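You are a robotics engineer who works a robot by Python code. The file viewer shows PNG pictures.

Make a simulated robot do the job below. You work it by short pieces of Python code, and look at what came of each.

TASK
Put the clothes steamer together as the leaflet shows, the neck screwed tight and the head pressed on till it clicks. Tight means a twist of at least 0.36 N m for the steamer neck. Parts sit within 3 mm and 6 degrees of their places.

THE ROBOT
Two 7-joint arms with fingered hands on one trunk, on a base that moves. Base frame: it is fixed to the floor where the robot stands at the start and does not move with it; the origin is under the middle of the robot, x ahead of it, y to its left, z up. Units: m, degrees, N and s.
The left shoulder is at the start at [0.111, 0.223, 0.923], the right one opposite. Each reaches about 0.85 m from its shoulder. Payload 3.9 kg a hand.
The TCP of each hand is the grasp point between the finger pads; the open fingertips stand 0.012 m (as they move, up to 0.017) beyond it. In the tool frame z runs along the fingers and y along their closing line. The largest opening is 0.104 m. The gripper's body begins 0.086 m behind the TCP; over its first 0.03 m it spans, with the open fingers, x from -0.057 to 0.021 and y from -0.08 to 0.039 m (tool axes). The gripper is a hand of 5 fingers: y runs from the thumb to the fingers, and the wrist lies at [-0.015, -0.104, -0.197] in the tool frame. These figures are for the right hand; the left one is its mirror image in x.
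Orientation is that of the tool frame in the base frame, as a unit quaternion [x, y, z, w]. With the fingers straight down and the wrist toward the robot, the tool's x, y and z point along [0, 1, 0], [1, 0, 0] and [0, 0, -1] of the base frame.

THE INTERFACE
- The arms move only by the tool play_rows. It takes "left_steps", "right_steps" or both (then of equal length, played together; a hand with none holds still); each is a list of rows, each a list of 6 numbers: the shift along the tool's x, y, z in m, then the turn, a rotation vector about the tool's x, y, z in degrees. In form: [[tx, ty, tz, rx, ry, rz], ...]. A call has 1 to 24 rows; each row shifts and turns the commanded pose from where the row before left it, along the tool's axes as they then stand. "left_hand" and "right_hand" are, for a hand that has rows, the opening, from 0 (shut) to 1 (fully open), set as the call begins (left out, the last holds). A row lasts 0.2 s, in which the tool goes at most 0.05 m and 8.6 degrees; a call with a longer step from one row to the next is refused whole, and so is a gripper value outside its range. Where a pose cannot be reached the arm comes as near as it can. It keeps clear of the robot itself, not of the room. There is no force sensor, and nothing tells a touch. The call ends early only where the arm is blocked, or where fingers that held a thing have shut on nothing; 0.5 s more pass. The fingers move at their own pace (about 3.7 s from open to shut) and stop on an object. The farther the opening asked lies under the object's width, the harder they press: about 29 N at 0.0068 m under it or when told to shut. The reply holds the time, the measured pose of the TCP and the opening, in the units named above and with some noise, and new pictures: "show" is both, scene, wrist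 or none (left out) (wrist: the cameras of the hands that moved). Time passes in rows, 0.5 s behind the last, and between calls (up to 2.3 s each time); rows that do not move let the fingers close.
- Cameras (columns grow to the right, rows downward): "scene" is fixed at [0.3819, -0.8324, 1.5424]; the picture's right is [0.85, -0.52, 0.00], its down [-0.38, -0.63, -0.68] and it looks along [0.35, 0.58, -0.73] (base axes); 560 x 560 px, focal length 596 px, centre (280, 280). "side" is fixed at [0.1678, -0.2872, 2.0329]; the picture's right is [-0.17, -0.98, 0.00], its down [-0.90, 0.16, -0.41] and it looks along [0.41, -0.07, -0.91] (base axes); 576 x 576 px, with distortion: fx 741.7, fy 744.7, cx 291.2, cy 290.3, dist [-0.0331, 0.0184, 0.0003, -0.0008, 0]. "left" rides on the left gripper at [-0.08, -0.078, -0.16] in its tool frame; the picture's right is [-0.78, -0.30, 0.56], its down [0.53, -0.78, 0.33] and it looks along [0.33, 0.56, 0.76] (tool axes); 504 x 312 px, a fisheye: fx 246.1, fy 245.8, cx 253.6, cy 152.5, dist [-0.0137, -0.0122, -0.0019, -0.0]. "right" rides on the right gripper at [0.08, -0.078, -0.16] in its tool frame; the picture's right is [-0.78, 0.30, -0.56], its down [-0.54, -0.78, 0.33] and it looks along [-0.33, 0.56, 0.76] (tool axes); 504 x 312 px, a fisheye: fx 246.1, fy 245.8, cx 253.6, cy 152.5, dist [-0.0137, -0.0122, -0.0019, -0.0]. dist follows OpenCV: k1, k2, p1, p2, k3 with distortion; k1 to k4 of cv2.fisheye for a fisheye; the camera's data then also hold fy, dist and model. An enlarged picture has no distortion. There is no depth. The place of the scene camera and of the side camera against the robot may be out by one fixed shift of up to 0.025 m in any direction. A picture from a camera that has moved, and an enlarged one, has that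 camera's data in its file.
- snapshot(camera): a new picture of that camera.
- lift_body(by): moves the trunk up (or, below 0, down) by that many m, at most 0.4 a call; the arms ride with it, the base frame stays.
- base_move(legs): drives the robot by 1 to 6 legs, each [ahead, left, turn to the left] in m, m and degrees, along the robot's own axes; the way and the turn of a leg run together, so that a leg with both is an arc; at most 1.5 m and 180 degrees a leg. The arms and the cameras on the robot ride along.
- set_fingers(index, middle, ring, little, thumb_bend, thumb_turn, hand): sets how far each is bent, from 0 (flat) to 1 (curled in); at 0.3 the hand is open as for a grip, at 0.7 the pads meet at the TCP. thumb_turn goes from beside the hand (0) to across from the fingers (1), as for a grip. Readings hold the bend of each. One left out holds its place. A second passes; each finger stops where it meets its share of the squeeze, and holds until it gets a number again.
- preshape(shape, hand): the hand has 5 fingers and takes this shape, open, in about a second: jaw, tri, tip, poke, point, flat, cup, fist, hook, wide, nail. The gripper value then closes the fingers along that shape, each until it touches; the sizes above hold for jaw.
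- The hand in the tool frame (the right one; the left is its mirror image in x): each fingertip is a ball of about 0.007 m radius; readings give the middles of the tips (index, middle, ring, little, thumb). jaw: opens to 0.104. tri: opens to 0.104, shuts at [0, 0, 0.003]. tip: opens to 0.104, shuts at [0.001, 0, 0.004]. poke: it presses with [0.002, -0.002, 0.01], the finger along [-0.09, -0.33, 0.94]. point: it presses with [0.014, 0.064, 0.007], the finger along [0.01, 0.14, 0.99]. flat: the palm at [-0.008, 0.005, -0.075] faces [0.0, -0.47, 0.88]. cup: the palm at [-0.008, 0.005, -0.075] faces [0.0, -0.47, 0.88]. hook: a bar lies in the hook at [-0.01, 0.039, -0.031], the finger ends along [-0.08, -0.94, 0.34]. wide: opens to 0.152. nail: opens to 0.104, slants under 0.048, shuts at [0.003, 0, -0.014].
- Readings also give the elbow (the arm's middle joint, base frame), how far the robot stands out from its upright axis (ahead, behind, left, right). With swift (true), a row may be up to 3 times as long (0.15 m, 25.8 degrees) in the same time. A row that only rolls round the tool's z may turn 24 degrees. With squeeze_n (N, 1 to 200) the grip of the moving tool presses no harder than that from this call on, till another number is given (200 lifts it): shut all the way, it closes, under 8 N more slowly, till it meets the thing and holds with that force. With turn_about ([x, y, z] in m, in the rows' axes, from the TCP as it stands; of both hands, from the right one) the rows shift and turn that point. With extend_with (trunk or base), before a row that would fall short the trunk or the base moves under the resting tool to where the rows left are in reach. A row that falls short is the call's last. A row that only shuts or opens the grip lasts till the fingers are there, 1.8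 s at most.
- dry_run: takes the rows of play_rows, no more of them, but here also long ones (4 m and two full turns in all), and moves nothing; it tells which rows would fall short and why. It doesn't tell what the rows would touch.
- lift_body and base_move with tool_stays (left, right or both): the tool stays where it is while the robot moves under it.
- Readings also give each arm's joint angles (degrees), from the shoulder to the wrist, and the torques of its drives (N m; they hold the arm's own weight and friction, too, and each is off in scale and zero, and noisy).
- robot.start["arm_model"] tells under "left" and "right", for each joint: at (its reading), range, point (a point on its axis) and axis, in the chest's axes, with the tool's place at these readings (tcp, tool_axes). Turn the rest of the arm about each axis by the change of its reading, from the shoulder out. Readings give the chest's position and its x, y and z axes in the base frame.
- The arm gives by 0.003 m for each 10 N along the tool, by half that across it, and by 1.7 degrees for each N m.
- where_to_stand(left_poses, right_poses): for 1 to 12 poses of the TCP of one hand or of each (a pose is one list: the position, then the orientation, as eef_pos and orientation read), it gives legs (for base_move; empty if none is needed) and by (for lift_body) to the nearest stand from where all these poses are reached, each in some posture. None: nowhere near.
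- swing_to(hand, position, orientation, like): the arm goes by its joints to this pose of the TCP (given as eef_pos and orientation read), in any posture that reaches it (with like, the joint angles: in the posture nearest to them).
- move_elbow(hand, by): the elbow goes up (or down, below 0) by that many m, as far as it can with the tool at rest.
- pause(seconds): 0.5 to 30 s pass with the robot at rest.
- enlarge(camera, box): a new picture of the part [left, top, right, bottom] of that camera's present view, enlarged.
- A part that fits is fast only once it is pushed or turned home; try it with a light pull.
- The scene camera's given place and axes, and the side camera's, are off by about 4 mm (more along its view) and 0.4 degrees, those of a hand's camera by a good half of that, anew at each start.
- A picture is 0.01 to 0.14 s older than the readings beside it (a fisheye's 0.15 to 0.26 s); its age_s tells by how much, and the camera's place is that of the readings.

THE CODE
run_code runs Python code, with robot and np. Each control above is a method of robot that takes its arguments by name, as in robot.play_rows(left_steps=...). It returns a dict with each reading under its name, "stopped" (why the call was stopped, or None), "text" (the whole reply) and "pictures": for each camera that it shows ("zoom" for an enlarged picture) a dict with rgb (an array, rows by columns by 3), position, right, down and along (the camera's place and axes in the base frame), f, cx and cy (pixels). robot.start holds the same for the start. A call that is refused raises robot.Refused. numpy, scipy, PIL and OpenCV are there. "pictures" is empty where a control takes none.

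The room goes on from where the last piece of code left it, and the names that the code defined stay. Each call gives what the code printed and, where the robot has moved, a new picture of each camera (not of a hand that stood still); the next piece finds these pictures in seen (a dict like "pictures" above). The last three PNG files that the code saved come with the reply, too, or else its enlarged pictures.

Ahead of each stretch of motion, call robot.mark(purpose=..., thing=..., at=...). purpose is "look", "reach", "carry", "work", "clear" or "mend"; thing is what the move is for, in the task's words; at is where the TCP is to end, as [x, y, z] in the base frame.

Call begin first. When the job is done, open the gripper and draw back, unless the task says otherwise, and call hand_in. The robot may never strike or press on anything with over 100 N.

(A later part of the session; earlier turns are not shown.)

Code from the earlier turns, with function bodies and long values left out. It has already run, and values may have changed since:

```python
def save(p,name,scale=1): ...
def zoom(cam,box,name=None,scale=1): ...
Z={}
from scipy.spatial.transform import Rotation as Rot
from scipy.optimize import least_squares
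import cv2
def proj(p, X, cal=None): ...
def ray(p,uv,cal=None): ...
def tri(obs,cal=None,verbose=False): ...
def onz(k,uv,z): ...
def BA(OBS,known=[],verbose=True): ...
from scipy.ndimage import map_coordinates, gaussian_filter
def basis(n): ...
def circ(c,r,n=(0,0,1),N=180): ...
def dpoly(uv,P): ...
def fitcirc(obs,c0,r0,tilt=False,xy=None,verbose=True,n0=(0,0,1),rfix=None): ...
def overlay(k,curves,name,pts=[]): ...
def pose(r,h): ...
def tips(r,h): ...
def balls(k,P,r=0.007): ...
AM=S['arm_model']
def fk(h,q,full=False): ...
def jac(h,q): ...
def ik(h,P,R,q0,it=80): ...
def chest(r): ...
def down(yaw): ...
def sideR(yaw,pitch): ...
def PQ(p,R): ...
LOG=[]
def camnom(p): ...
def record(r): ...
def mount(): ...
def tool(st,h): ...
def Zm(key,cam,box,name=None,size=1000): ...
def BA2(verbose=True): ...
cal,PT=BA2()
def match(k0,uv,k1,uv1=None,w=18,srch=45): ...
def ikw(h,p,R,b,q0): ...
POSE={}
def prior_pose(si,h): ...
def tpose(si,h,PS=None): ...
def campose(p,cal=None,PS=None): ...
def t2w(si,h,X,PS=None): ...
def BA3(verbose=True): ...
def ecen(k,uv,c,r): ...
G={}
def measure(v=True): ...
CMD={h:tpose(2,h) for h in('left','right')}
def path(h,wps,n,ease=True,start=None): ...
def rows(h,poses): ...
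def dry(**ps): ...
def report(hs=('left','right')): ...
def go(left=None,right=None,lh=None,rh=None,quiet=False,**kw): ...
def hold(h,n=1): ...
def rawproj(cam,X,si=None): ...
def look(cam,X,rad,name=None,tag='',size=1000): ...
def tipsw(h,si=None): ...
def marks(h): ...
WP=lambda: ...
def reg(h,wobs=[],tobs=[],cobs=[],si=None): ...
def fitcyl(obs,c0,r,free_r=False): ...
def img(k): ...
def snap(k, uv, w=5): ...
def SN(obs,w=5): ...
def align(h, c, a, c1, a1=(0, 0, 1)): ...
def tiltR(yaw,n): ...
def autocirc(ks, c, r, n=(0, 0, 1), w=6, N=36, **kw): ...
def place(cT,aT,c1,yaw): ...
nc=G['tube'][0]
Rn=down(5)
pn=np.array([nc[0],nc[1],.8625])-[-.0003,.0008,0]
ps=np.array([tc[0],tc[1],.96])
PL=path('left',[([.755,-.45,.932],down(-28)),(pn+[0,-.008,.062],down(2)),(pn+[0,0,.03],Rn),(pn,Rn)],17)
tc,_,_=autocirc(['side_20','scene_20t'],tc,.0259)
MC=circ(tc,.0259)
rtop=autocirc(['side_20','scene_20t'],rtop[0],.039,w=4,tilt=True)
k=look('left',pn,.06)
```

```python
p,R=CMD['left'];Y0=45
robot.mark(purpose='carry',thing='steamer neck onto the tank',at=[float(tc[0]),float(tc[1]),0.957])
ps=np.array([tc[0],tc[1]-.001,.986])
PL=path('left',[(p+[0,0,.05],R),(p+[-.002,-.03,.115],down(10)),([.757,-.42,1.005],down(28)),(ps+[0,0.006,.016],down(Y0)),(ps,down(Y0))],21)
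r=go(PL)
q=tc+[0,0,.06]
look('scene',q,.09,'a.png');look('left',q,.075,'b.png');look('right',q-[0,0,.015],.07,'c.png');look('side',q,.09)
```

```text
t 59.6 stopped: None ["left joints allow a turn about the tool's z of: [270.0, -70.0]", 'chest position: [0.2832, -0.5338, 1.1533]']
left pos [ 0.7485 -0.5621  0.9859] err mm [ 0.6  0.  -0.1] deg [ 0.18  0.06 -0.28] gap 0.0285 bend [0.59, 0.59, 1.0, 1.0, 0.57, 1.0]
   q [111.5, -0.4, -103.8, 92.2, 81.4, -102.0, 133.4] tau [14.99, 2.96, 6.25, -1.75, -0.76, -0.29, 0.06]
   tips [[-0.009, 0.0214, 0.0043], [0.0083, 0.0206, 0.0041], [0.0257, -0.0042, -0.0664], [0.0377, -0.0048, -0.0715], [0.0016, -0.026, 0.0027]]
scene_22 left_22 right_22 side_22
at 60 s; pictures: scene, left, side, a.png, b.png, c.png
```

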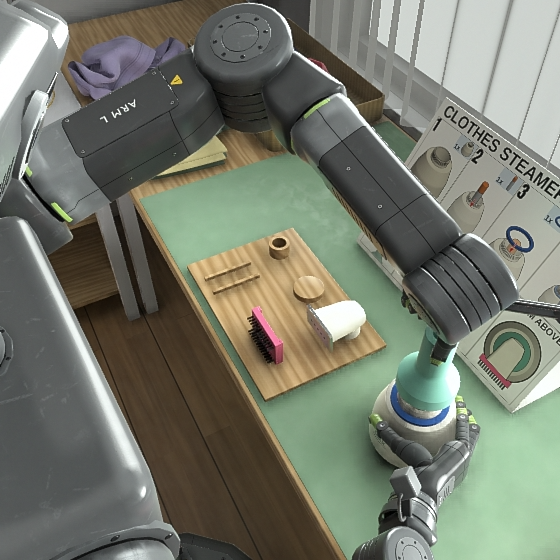

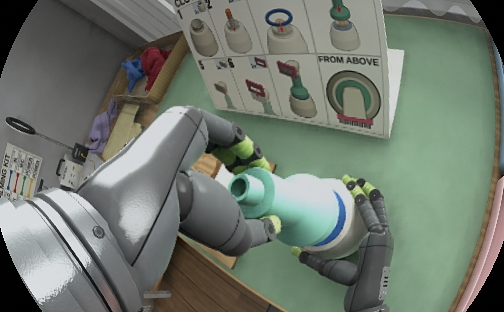

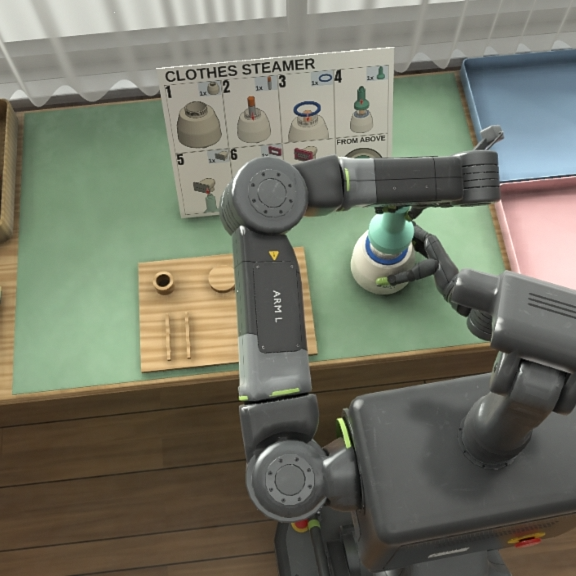

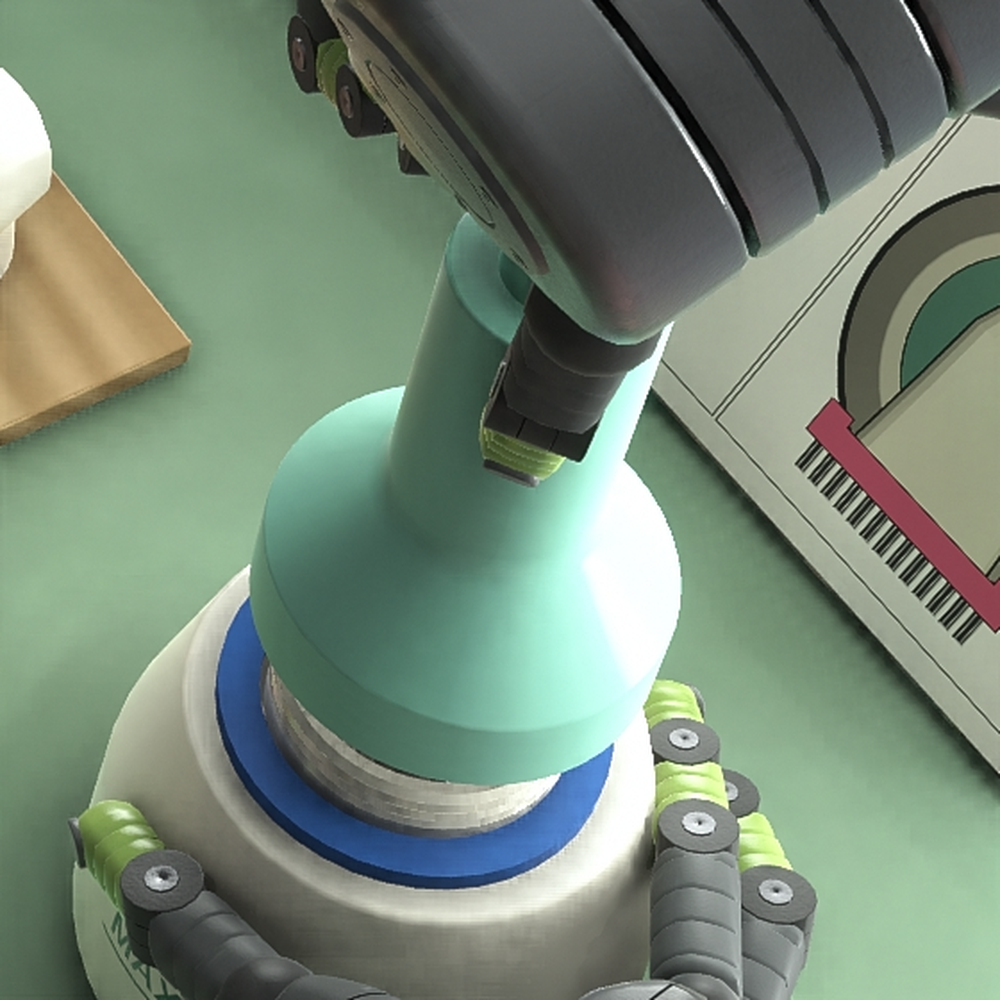

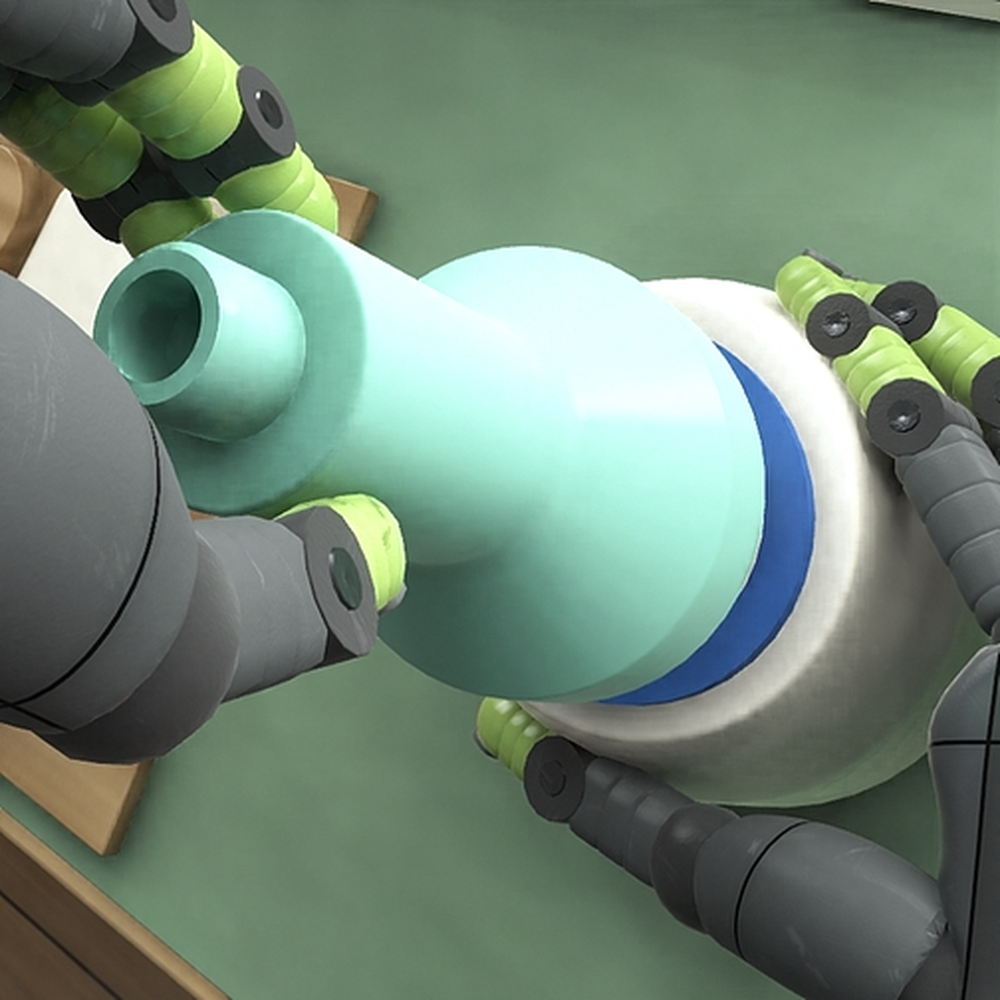

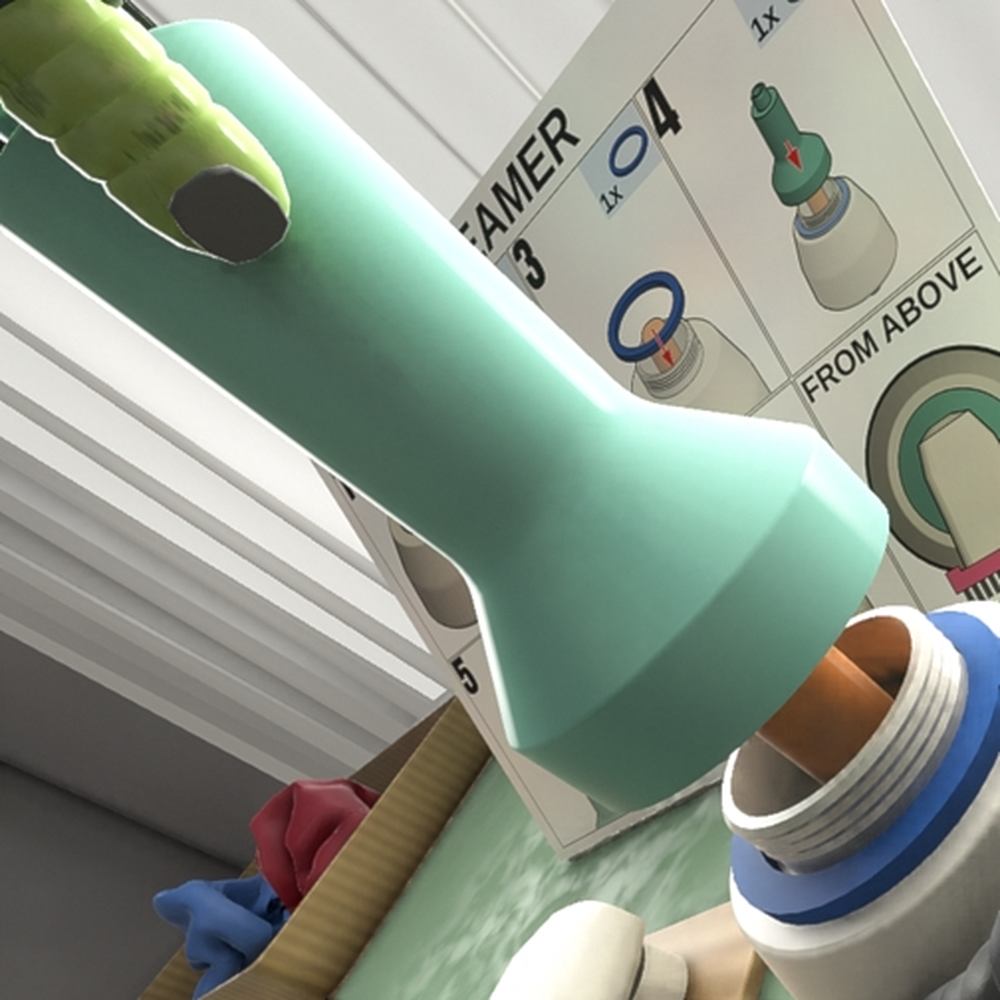

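```python
RC=circ(rtop[0],rtop[1])
reg('right',wobs=[('right_22',(793,380),PT['lf3'])],cobs=[('right_22',SN({'right_22':[(732,795),(762,816),(911,640),(886,615),(850,757),(890,705)]},3)['right_22'],MC)])
reg('left',wobs=[('left_22',(371,187),PT['bFR']),('left_22',(103,853),PT['bNR'])],cobs=[('left_22',SN({'left_22':[(810,510),(770,390),(760,645),(690,694)]},2)['left_22'],RC)])
def fitrev(circs,cyls,c0):
    def res(x):
        c=x[:3];a=np.array([x[3],x[4],1]);a/=np.linalg.norm(a);o=[]
        for h,r,obs in circs:
            C=circ(c+a*h,r,a)
            for k,pts in obs.items():
                P=proj(Z[k],C);o+=[dpoly(uv,P) for uv in pts]
        for r,obs in cyls:
            for k,pts in obs.items():
                for uv in pts:
                    t,d=ray(Z[k],uv);n=np.cross(d,a);n/=np.linalg.norm(n);o.append(5000*(abs(n@(c-t))-r))
        return np.array(o)
    s=least_squares(res,np.r_[c0,0,0],x_scale=[.001]*3+[.01]*2,loss='soft_l1');x=s.x;a=np.array([x[3],x[4],1]);a/=np.linalg.norm(a)
    print('c',x[:3],'axis',a,'res',np.round(res(x),1));return x[:3],a
c,a=fitrev([(.0197,.039,SN({'scene_22':[(265,520),(300,435),(380,390),(682,590),(655,500),(500,731),(350,672)],'left_22':[(525,246),(450,264),(620,270),(430,678),(520,699)],'right_22':[(600,706),(720,595),(790,505)]},3)),
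 (.1228,.0068,SN({'left_22':[(107,340),(165,270),(202,315),(145,383)]},3)),(.1052,.02,SN({'left_22':[(262,209),(215,219)]},3))],
 [(.02,SN({'scene_22':[(435,290),(408,375),(657,370),(632,440)],'right_22':[(300,85),(580,372),(50,262),(400,520)],'left_22':[(380,258),(410,275)]},4))],tc+[0,0,.023])
print(c-tc)
cv=[circ(c+a*h,r,a) for h,r in[(0.001,.039),(.0197,.039),(.1052,.02)]]+[MC]
overlay('side_22',cv,'a.png');overlay('right_22',cv,'b.png')
```

```text
right reg [ 0.7479 -0.5629  0.8228] vs cmd mm [ 1.  -1.2  3. ] deg [-0.01 -0.41 -0.07] res [-0.2 -0.1 -0.4  0.1 -0.3 -0.2 -0.3 -0. ]
left reg [ 0.7489 -0.5612  0.9864] vs cmd mm [0.9 0.9 0.4] deg [ 0.19  0.09 -0.2 ] res [-0.7  0.6  0.   1.3  0.2 -0.1 -1.1  1.9]
c [ 0.7474 -0.5623  0.8916] axis [ 0.0079 -0.0037  1.    ] res [  1.2  -0.5   0.2  -0.1   0.3   0.6  -2.2  -0.5  -0.2  -1.2  -0.   -0.6   0.    0.6   0.5   2.8   0.5   0.1   1.1   0.    1.1  -2.2  -1.6   0.2
   0.4  -2.  -16.3  -1.3  -1.4  -0.1  -0.4]
[-0.0005 -0.0012  0.0225]
at 60 s; pictures: a.png, b.png
```

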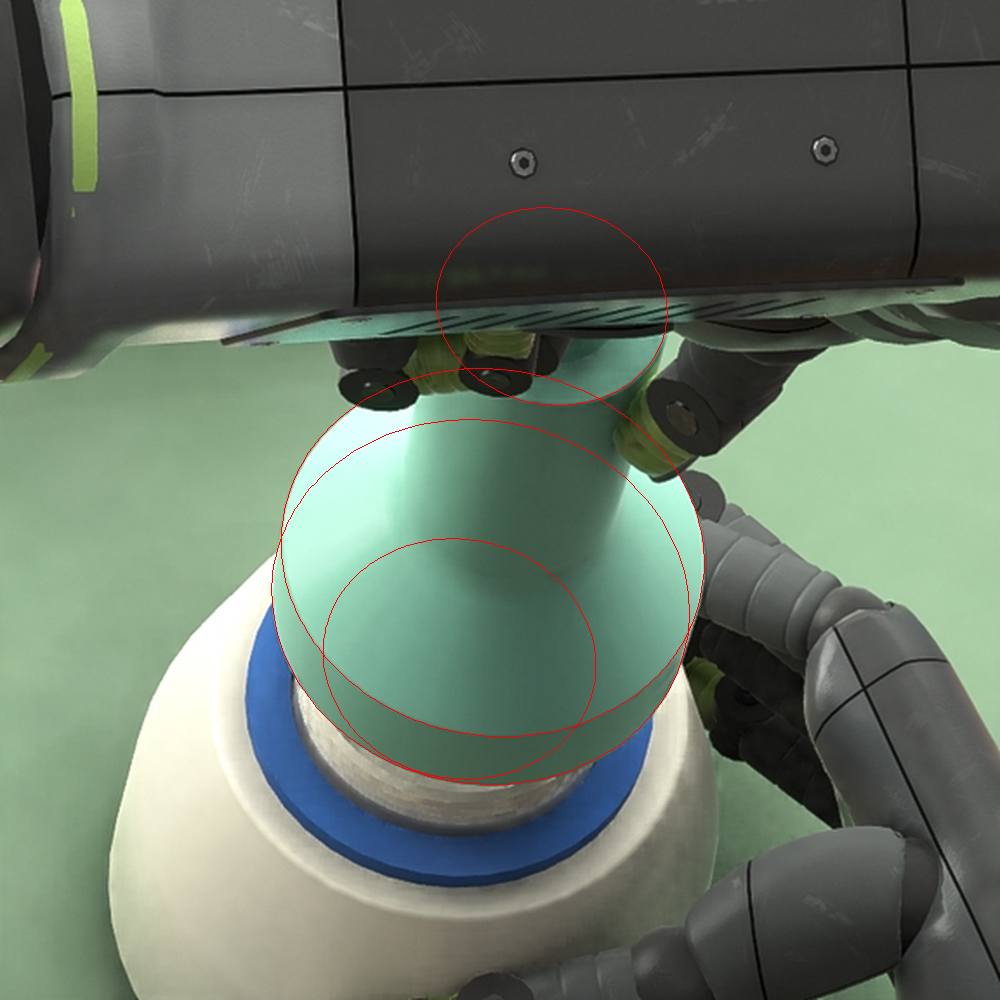

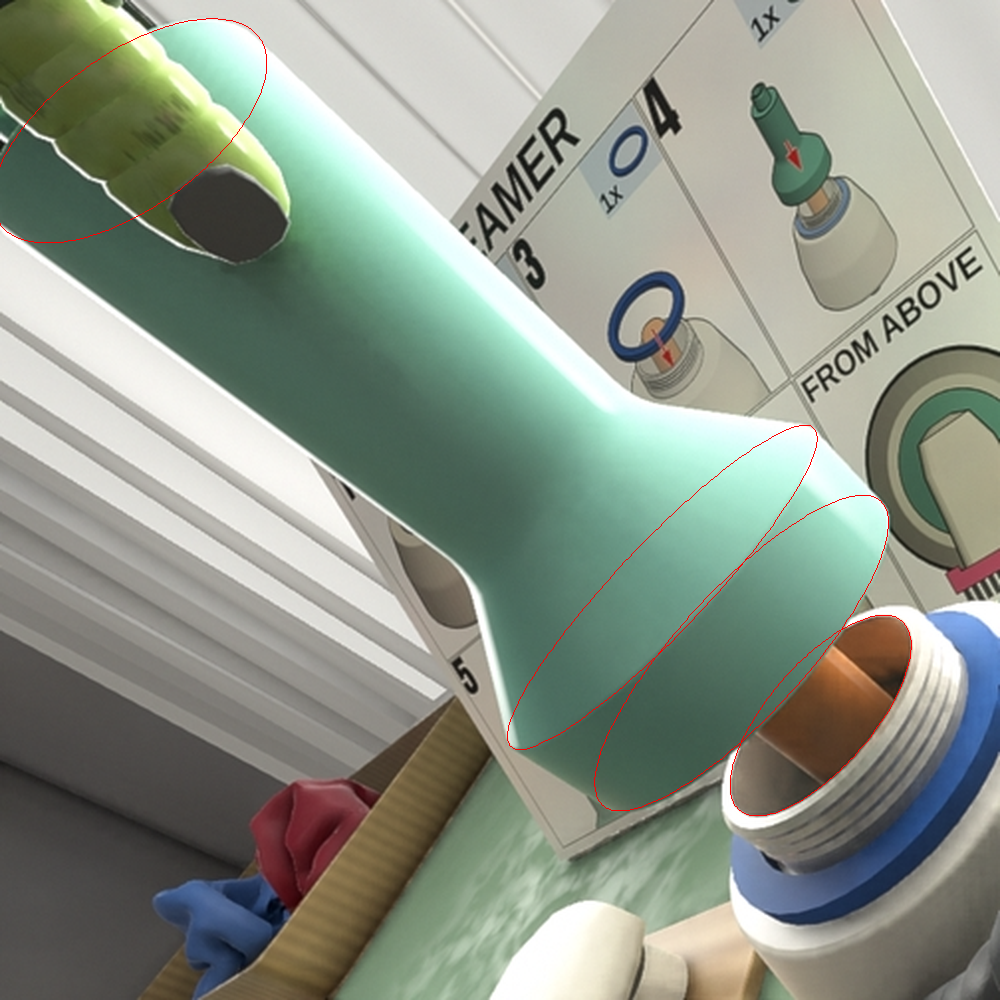

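```python
pA,RA=align('left',c,a,[tc[0],tc[1],c[2]]);zb0=c[2]
r=go(path('left',[(pA-[0,0,.012],RA),(pA-[0,0,zb0-.8625],RA)],8))
def neckpose(c0,save=True):
    si=len(LOG)-1;q=tc+[0,0,.0]
    ks=[look('scene',q,.065,tag='n'),look('side',q,.065,tag='n'),look('right',q,.055,tag='n')]
    POSE[(si,'right')]=POSE[(22,'right')]
    if save:
        cv=[circ(c0+[0,0,h],r) for h,r in[(0.001,.039),(.0197,.039)]]+[RC]
        for k,n in zip(ks,'abc'): overlay(k,cv,n+'.png')
    return ks
ks=neckpose(np.array([tc[0],tc[1],.8625]))
```

```text
t 61.4 stopped: None ["left joints allow a turn about the tool's z of: [270.0, -60.0]", 'chest position: [0.283, -0.5336, 1.1533]']
left pos [ 0.7476 -0.5591  0.9587] err mm [-0.1  1.5  1.8] deg [ 0.25  0.01 -0.15] gap 0.029 bend [0.59, 0.59, 1.0, 1.0, 0.56, 1.0]
   q [108.8, -0.4, -105.7, 93.4, 78.8, -100.4, 135.7] tau [13.76, 2.49, 5.74, -1.68, -0.71, -0.18, 0.09]
   tips [[-0.0091, 0.0226, 0.0036], [0.0083, 0.0206, 0.0041], [0.0257, -0.0042, -0.0664], [0.0377, -0.0048, -0.0715], [-0.0013, -0.0258, 0.0025]]
scene_23n side_23n right_23n
at 61 s; pictures: scene, left, side, a.png, b.png, c.png
```

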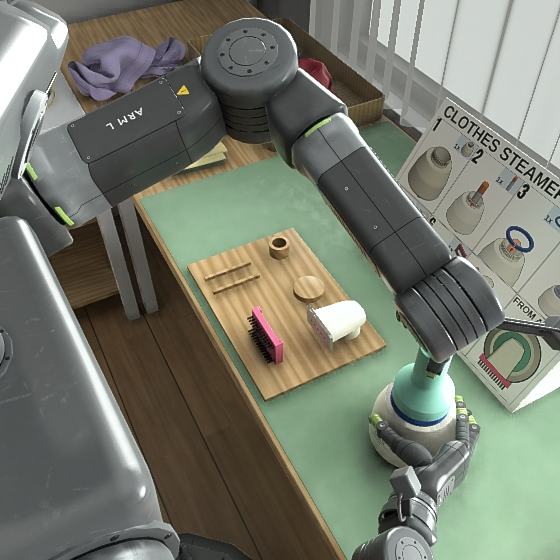

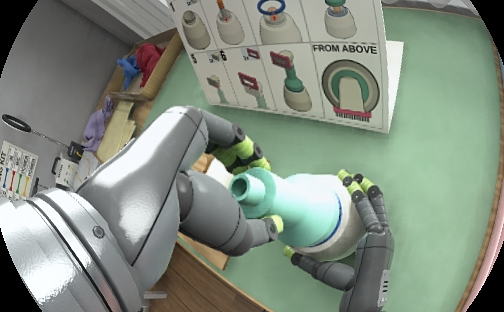

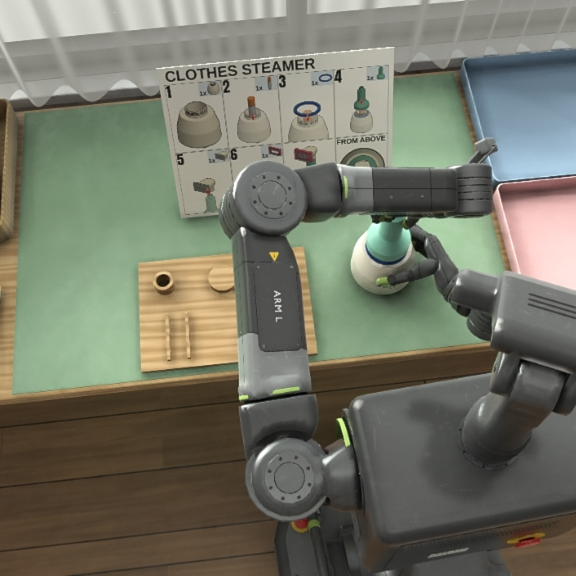

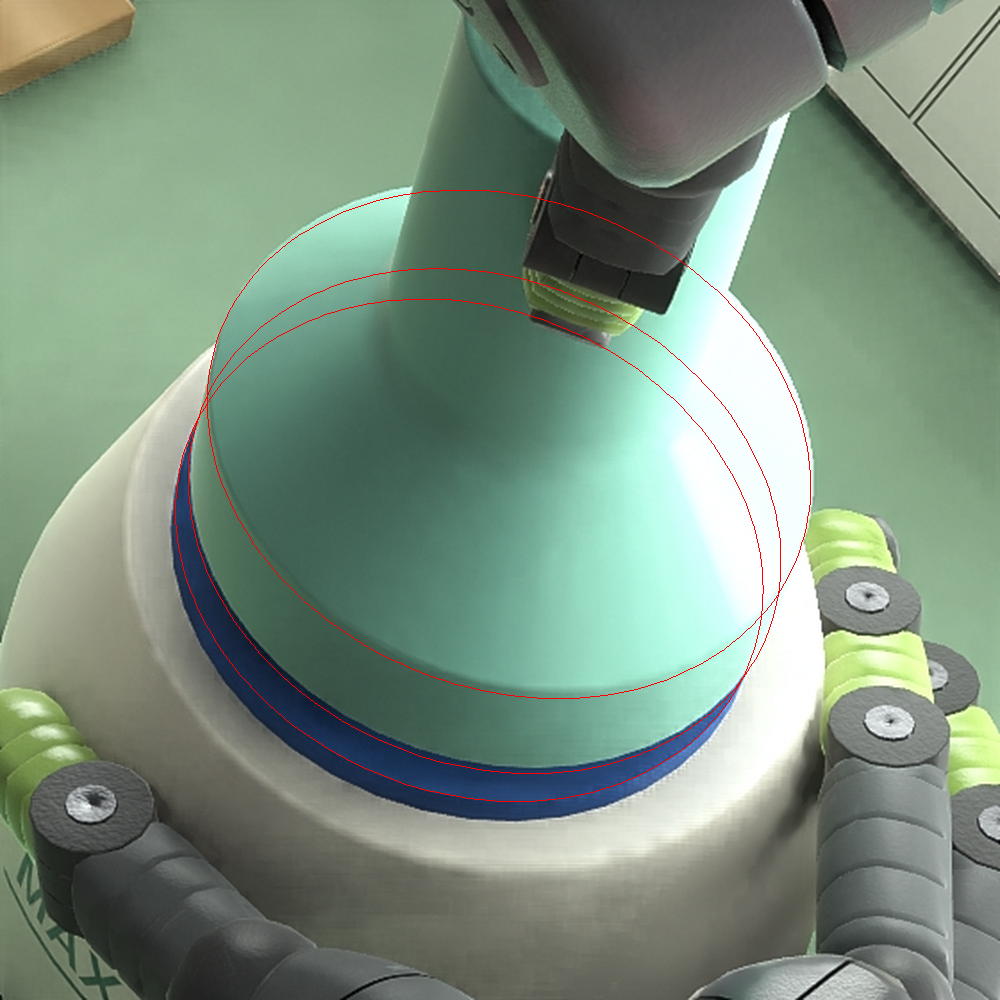

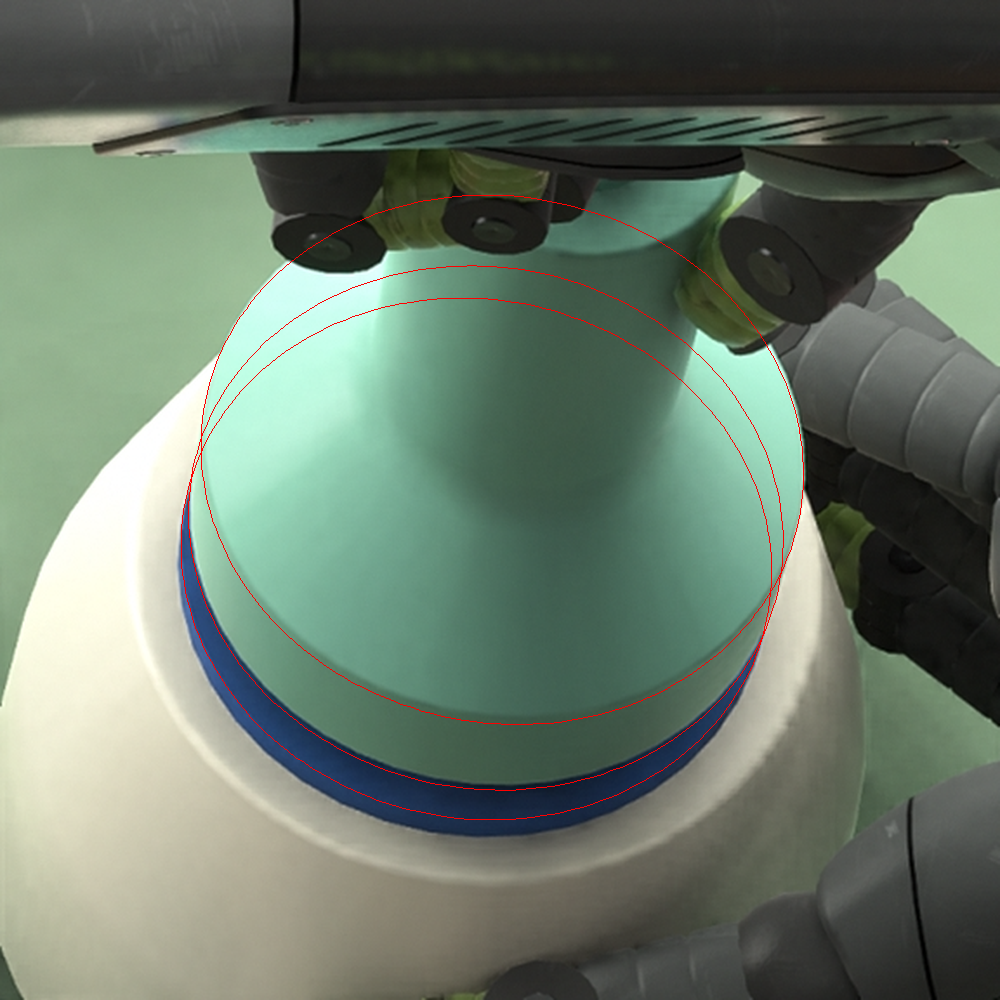

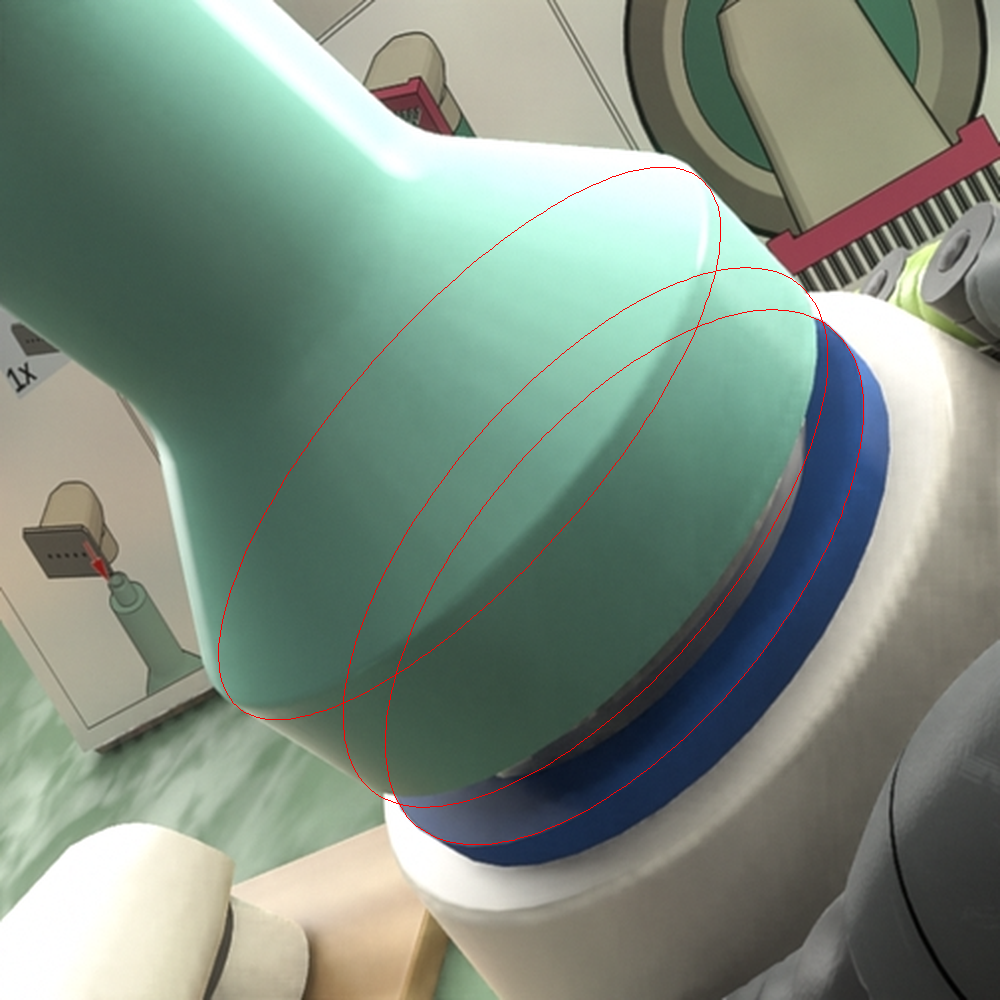

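```python
def edge_at(k,u,n,w):
    I=img(k);s=Z[k]['s'];t=np.array([-n[1],n[0]]);d=np.arange(-w,w+.01,.25)
    P=u+d[:,None,None]*n+np.arange(-6,7,2)[None,:,None]*t
    smp=lambda P:np.stack([map_coordinates(I[...,c],[P[...,1]/s-.5,P[...,0]/s-.5],order=1,mode='nearest') for c in range(3)],-1)
    return d,smp(P).mean(1)
def neckfit(ks,c0):
    # lower edge of the green collar: last green going down
    obs={}
    for k in ks:
        t,_=campose(Z[k]);az=np.arctan2(t[1]-tc[1],t[0]-tc[0]);obs[k]=[]
        for a in az+np.radians(np.arange(-70,71,10)):
            P=proj(Z[k],np.array([[tc[0]+.039*np.cos(b),tc[1]+.039*np.sin(b),c0[2]+.001] for b in(a-.01,a,a+.01)]));tt=P[2]-P[0];n=np.array([tt[1],-tt[0]])/np.linalg.norm(tt)
            if n@(P[1]-proj(Z[k],c0))<0:n=-n
            d,C=edge_at(k,P[1],n,45 if k.startswith('right') else 18)
            g=(C[:,1]-np.maximum(C[:,0],C[:,2]*1.0)+0.3*(C[:,1]-C[:,0]))
            ref=np.median(g[:12]);i=np.argmax(g<0.45*ref)
            if i>0 and ref>8: obs[k].append(P[1]+d[i]*n)
    c,_,n=fitcirc(obs,c0,.039,rfix=.039,tilt=False,verbose=False);c2,_,n2=fitcirc(obs,c0,.039,rfix=.039,tilt=True,verbose=False)
    zs=[fitcirc({k:obs[k]},c0,.039,rfix=.039,xy=tc[:2],verbose=False)[0][2]-.001 for k in ks if len(obs[k])>3]
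    print('neck bottom',c-[tc[0],tc[1],.001],'with tilt',c2-[tc[0],tc[1],.001],n2,'z by cam',np.round(zs,4));return c-[0,0,.001]
cb=neckfit(ks,np.array([tc[0],tc[1],.8645]))
def gravreg(st,h):
    q=st[h+'_joint angles'];m=AM[h];R=np.eye(3);t=np.zeros(3);pts=[];axs=[];Rs=[]
    for i in range(7):
        a=np.array(m['axis'][i]);a=a/np.linalg.norm(a);p=np.array(m['point'][i]);pts.append(R@p+t);axs.append(R@a)
        Ri=cv2.Rodrigues(a*np.radians(q[i]-m['at'][i]))[0];t=t+R@(p-Ri@p);R=R@Ri;Rs.append(R)
    up=chest(st)[1].T@np.array([0,0,9.81]);Y=np.zeros((7,28+7))
    for j in range(7):
        for i in range(j,7):
            Y[j,4*i]=axs[j]@np.cross(pts[i]-pts[j],up)
            for k in range(3): Y[j,4*i+1+k]=0.1*axs[j]@np.cross(Rs[i][:,k],up)
        Y[j,28+j]=0.1
    return Y
SG=np.array([.35,.55,.2,.15,.05,.04,.025])
FREE=[0,1,2,3,4,5,6,8,11,12,15,16,19,20]
def gravfit():
    global TH
    A=np.vstack([gravreg(LOG[i],'left')/SG[:,None] for i in FREE]);b=np.concatenate([np.array(LOG[i]['left_joint torques'])/SG for i in FREE])
    TH=np.linalg.solve(A.T@A+0.3*np.eye(35),A.T@b);print('grav res',((A@TH-b).reshape(-1,7)*SG).std(0))
gravfit()
def wrench(si=-1,h='left',at=None):
    st=LOG[si];e=np.array(st[h+'_joint torques'])-gravreg(st,h)@TH
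    J,P,RT,_=jac(h,st[h+'_joint angles']);C=chest(st)[1];J=np.vstack([C@J[:3],C@J[3:]])
    A=J.T/SG[:,None];pr=np.array([10,10,20,.5,.5,1.])
    Cv=np.linalg.inv(A.T@A+np.diag(1/pr**2));w=Cv@A.T@(e/SG)
    print('hand exerts F',np.round(w[:3],1),'M',np.round(w[3:],2),'sd',np.round(np.sqrt(np.diag(Cv)),2),'dtau',np.round(e,2));return w
for i in(9,10,17,21,22,23): wrench(i)
```

```text
neck bottom [-0.      0.      0.8646] with tilt [-0.0001  0.0001  0.8648] [-0.0027 -0.0072  1.    ] z by cam [0.8644 0.8645 0.8646]
grav res [0.3723 0.6203 0.1385 0.1295 0.059  0.0212 0.0173]
hand exerts F [ 1.  -2.5 -0. ] M [0.46 0.13 0.03] sd [0.69 1.35 0.54 0.26 0.15 0.08] dtau [-0.26 -1.2   0.3  -0.1  -0.06  0.04 -0.01]
hand exerts F [ 0.2 -1.9  0. ] M [0.36 0.04 0.1 ] sd [0.69 1.35 0.54 0.26 0.15 0.08] dtau [-0.33 -0.97  0.2   0.08  0.01  0.01  0.03]
hand exerts F [ 0.1 -2.8 -3.3] M [ 0.28 -0.17  0.19] sd [0.63 1.39 0.55 0.27 0.14 0.09] dtau [-1.6  -1.06 -0.9  -0.09  0.02 -0.04  0.02]
hand exerts F [-1.8  1.1  0.8] M [-0.19 -0.37 -0.1 ] sd [1.06 1.14 0.63 0.23 0.21 0.12] dtau [ 0.23  0.79  0.11  0.27 -0.08  0.03 -0.  ]
hand exerts F [0.3 1.3 0.7] M [-0.37  0.02 -0.12] sd [0.54 1.35 0.56 0.28 0.11 0.14] dtau [ 0.46  0.79  0.11 -0.15 -0.08  0.07  0.05]
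hand exerts F [ 1.4  0.3 -1.9] M [-0.16  0.06  0.02] sd [0.52 1.33 0.59 0.28 0.11 0.13] dtau [-0.85  0.66 -0.43 -0.26 -0.04  0.2   0.08]
at 61 s; pictures: none, as the robot has not moved
```

```python
AX=np.array([tc[0]-.0002,tc[1]-.0010])
def twist(ang,dz,n,e0=True,e1=True):
    p,R=CMD['left'];v=np.ones(n)
    if e0: v[:2]=[.35,.75]
    if e1: v[-2:]=[.75,.35]
    u=np.cumsum(v)/v.sum();o=[];c=np.r_[AX,p[2]]
    for x in u:
        D=Rot.from_euler('z',ang*x,degrees=True).as_matrix();o.append((c+D@(p-c)+[0,0,dz*x],D@R))
    return o
p=CMD['left'][0];print(p[:2]-AX)
robot.mark(purpose='work',thing='steamer neck, screwing it on',at=[float(tc[0]),float(tc[1]),0.954])
r=go(twist(-90,-.0015,12));wrench()
ks=neckpose(cb);cb=neckfit(ks,cb)
```

```text
[-0.      0.0015]
t 64.2 stopped: None ["left joints allow a turn about the tool's z of: [180.0, -150.0]", 'chest position: [0.2828, -0.532, 1.1543]']
left pos [ 0.7503 -0.5605  0.9576] err mm [1.1 1.6 2.1] deg [-0.09 -0.17 -0.06] gap 0.0293 bend [0.58, 0.59, 1.0, 1.0, 0.56, 1.0]
   q [109.3, 24.5, -108.3, 108.6, 72.1, -46.3, 50.1] tau [13.81, -0.54, 6.39, -2.05, -0.65, 0.36, -0.06]
   tips [[-0.0091, 0.0226, 0.0036], [0.009, 0.0213, 0.0037], [0.0257, -0.0042, -0.0664], [0.0377, -0.0048, -0.0715], [0.0004, -0.0253, 0.0028]]
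hand exerts F [ 3.6 -3.  -3.2] M [ 0.39  0.32 -0.07] sd [0.63 1.37 0.62 0.25 0.15 0.09] dtau [-1.28 -0.72 -0.7  -0.81 -0.16 -0.09 -0.07]
scene_24n side_24n right_24n neck bottom [0.0003 0.0001 0.8631] with tilt [0.0004 0.0001 0.8636] [-0.0187 -0.0056  0.9998] z by cam [0.8637 0.8638 0.8633]
at 64 s; pictures: scene, left, side, a.png, b.png, c.png
```

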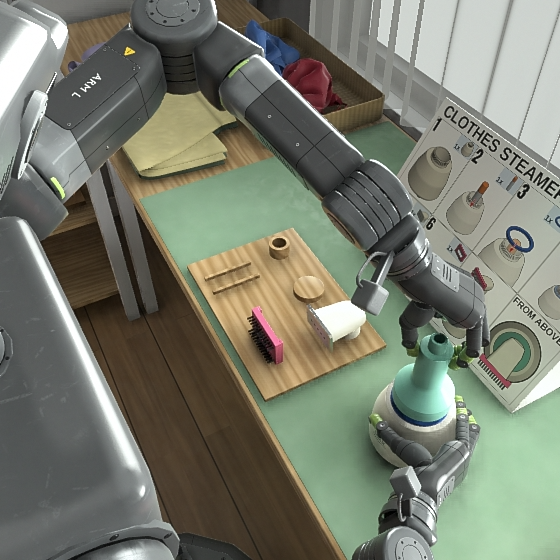

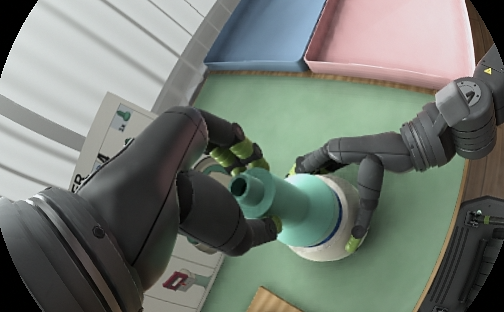

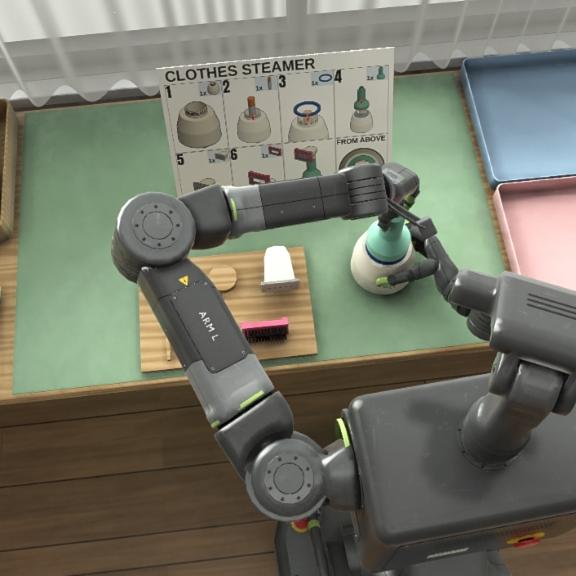

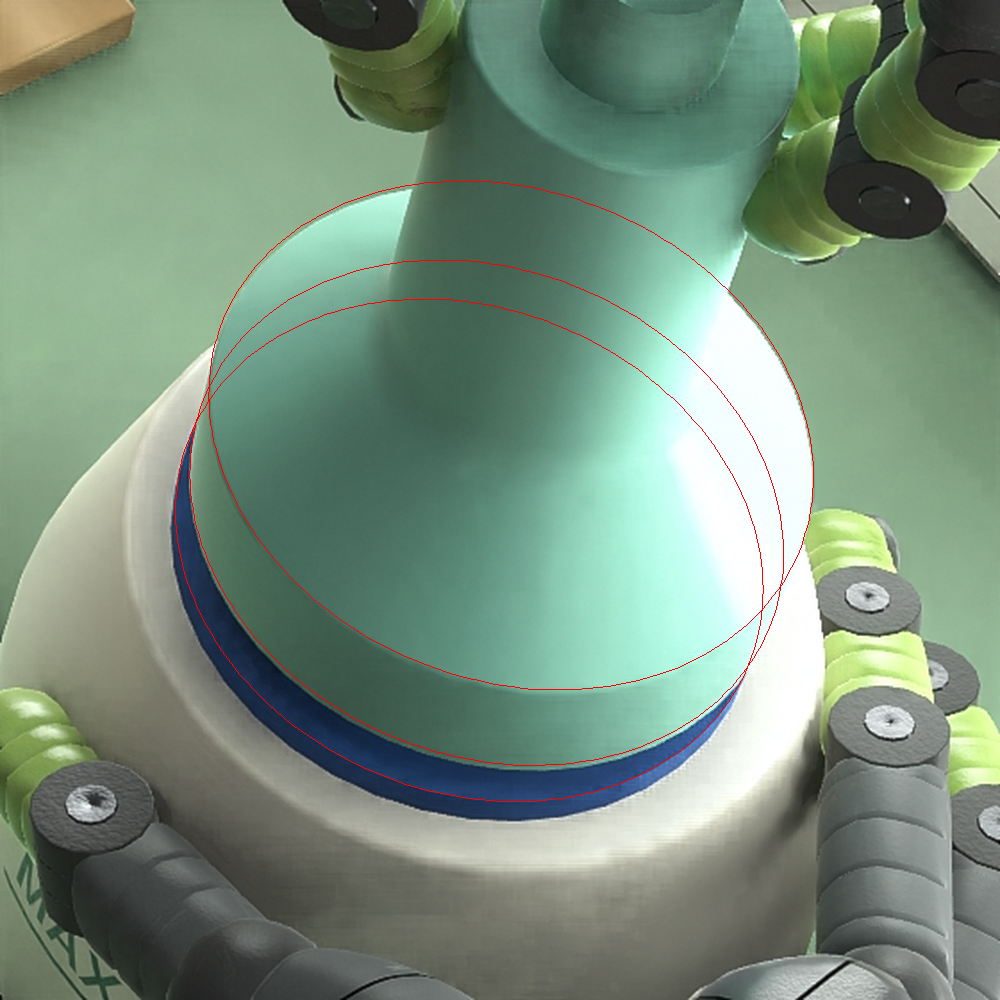

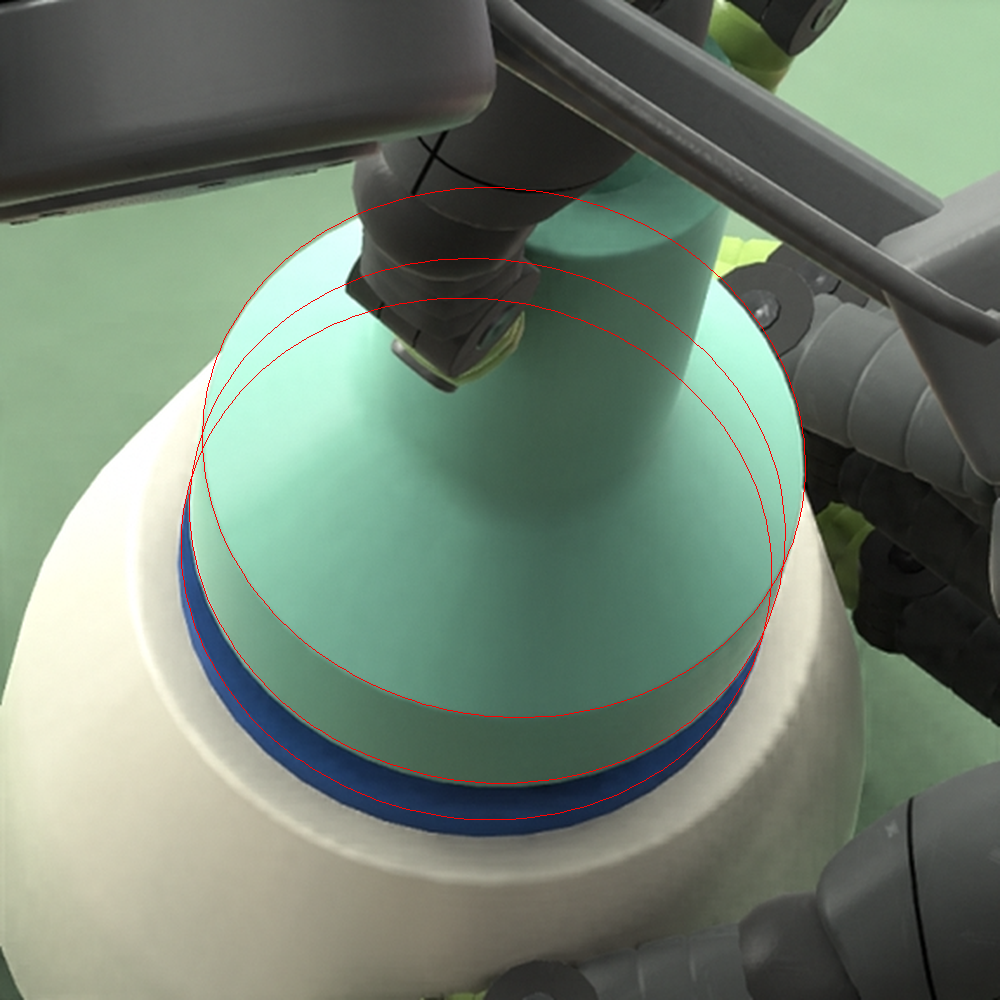

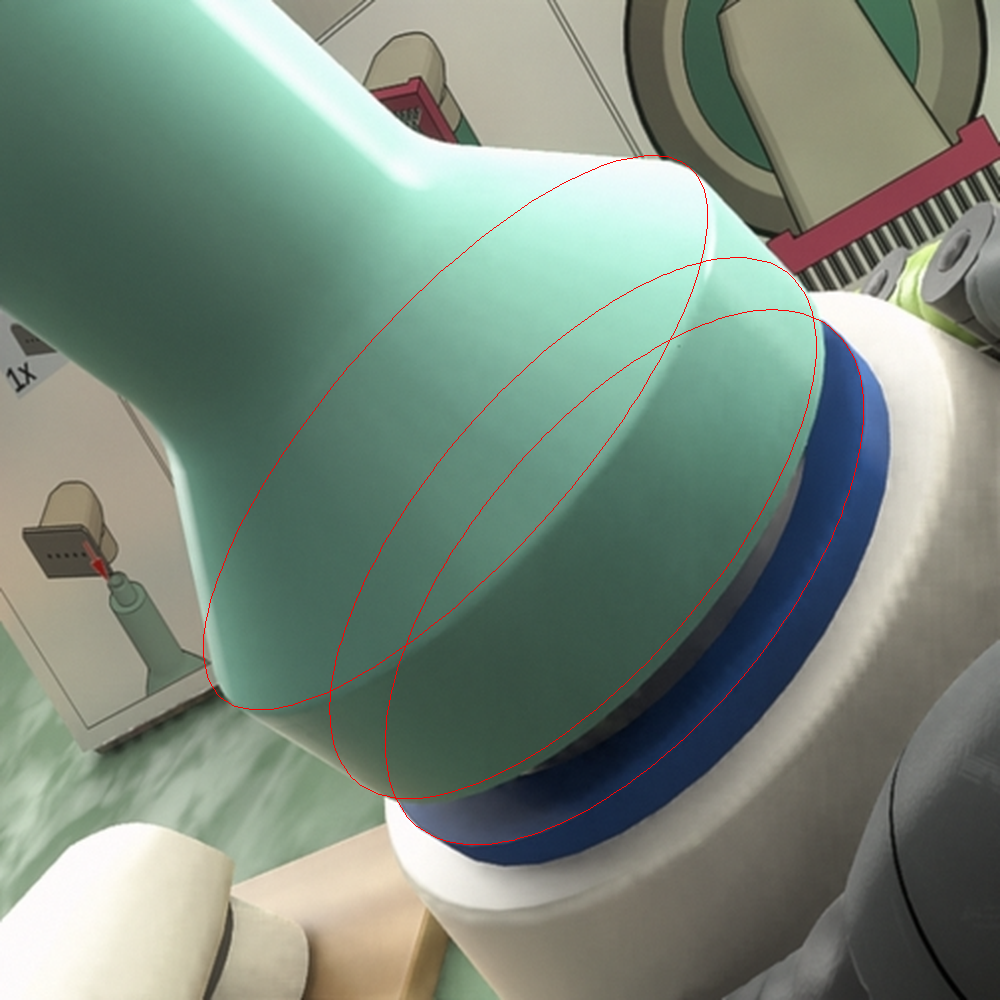

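```python
def twist(ang,dz,n,xy=None,e0=True,e1=True,Rend=None):
    p,R=CMD['left'];v=np.ones(n)
    if e0: v[:2]=[.4,.8]
    if e1: v[-2:]=[.8,.4]
    u=np.cumsum(v)/v.sum();o=[];d=np.r_[(p[:2] if xy is None else np.array(xy))-p[:2],dz]
    fix=np.zeros(3) if Rend is None else Rot.from_matrix((Rot.from_euler('z',ang,degrees=True).as_matrix()@R).T@Rend).as_rotvec()
    for x in u: o.append((p+d*x,Rot.from_euler('z',ang*x,degrees=True).as_matrix()@R@Rot.from_rotvec(fix*x).as_matrix()))
    return o
PL=twist(-100,-.0012,13,xy=[.7476,-.5617]);dry(left=PL)
r=go(PL);wrench();print(r['left_elbow'])
ks=neckpose(cb);cb=neckfit(ks,cb)
```

```text
left_steps 13 max step 0.0002 8.77
every row is in reach
left fingertips at the last pose, as now bent (base frame): [[0.725, -0.566, 0.952], [0.736, -0.58, 0.951], [0.767, -0.579, 1.021], [0.774, -0.588, 1.026], [0.769, -0.546, 0.952]]
t 67.1 stopped: None ["left joints allow a turn about the tool's z of: [80.0, -250.0]", 'chest position: [0.2819, -0.5312, 1.1543]']
left pos [ 0.7481 -0.5616  0.9564] err mm [0.5 0.1 2.1] deg [-0.32 -0.14  0.26] gap 0.0298 bend [0.58, 0.59, 1.0, 1.0, 0.58, 1.0]
   q [91.9, 8.3, -87.5, 62.4, 125.2, -91.7, -89.7] tau [15.99, -1.11, 5.01, -0.55, 0.28, -0.07, -0.05]
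   tips [[-0.0091, 0.0226, 0.0036], [0.0088, 0.0224, 0.0045], [0.0257, -0.0042, -0.0664], [0.0377, -0.0048, -0.0715], [0.0008, -0.024, 0.003]]
hand exerts F [ 3.1 -1.8 -3.6] M [ 0.43  0.59 -0.39] sd [1.21 1.2  0.49 0.24 0.24 0.17] dtau [-0.43 -0.95 -1.86 -0.43 -0.39 -0.02 -0.06]
[0.6497, -0.2808, 1.1463]
scene_25n side_25n right_25n neck bottom [0.0002 0.0002 0.8624] with tilt [0.0004 0.0002 0.863 ] [-0.0212 -0.006   0.9998] z by cam [0.8629 0.8629 0.8625]
at 67 s; pictures: scene, left, side, a.png, b.png, c.png
```

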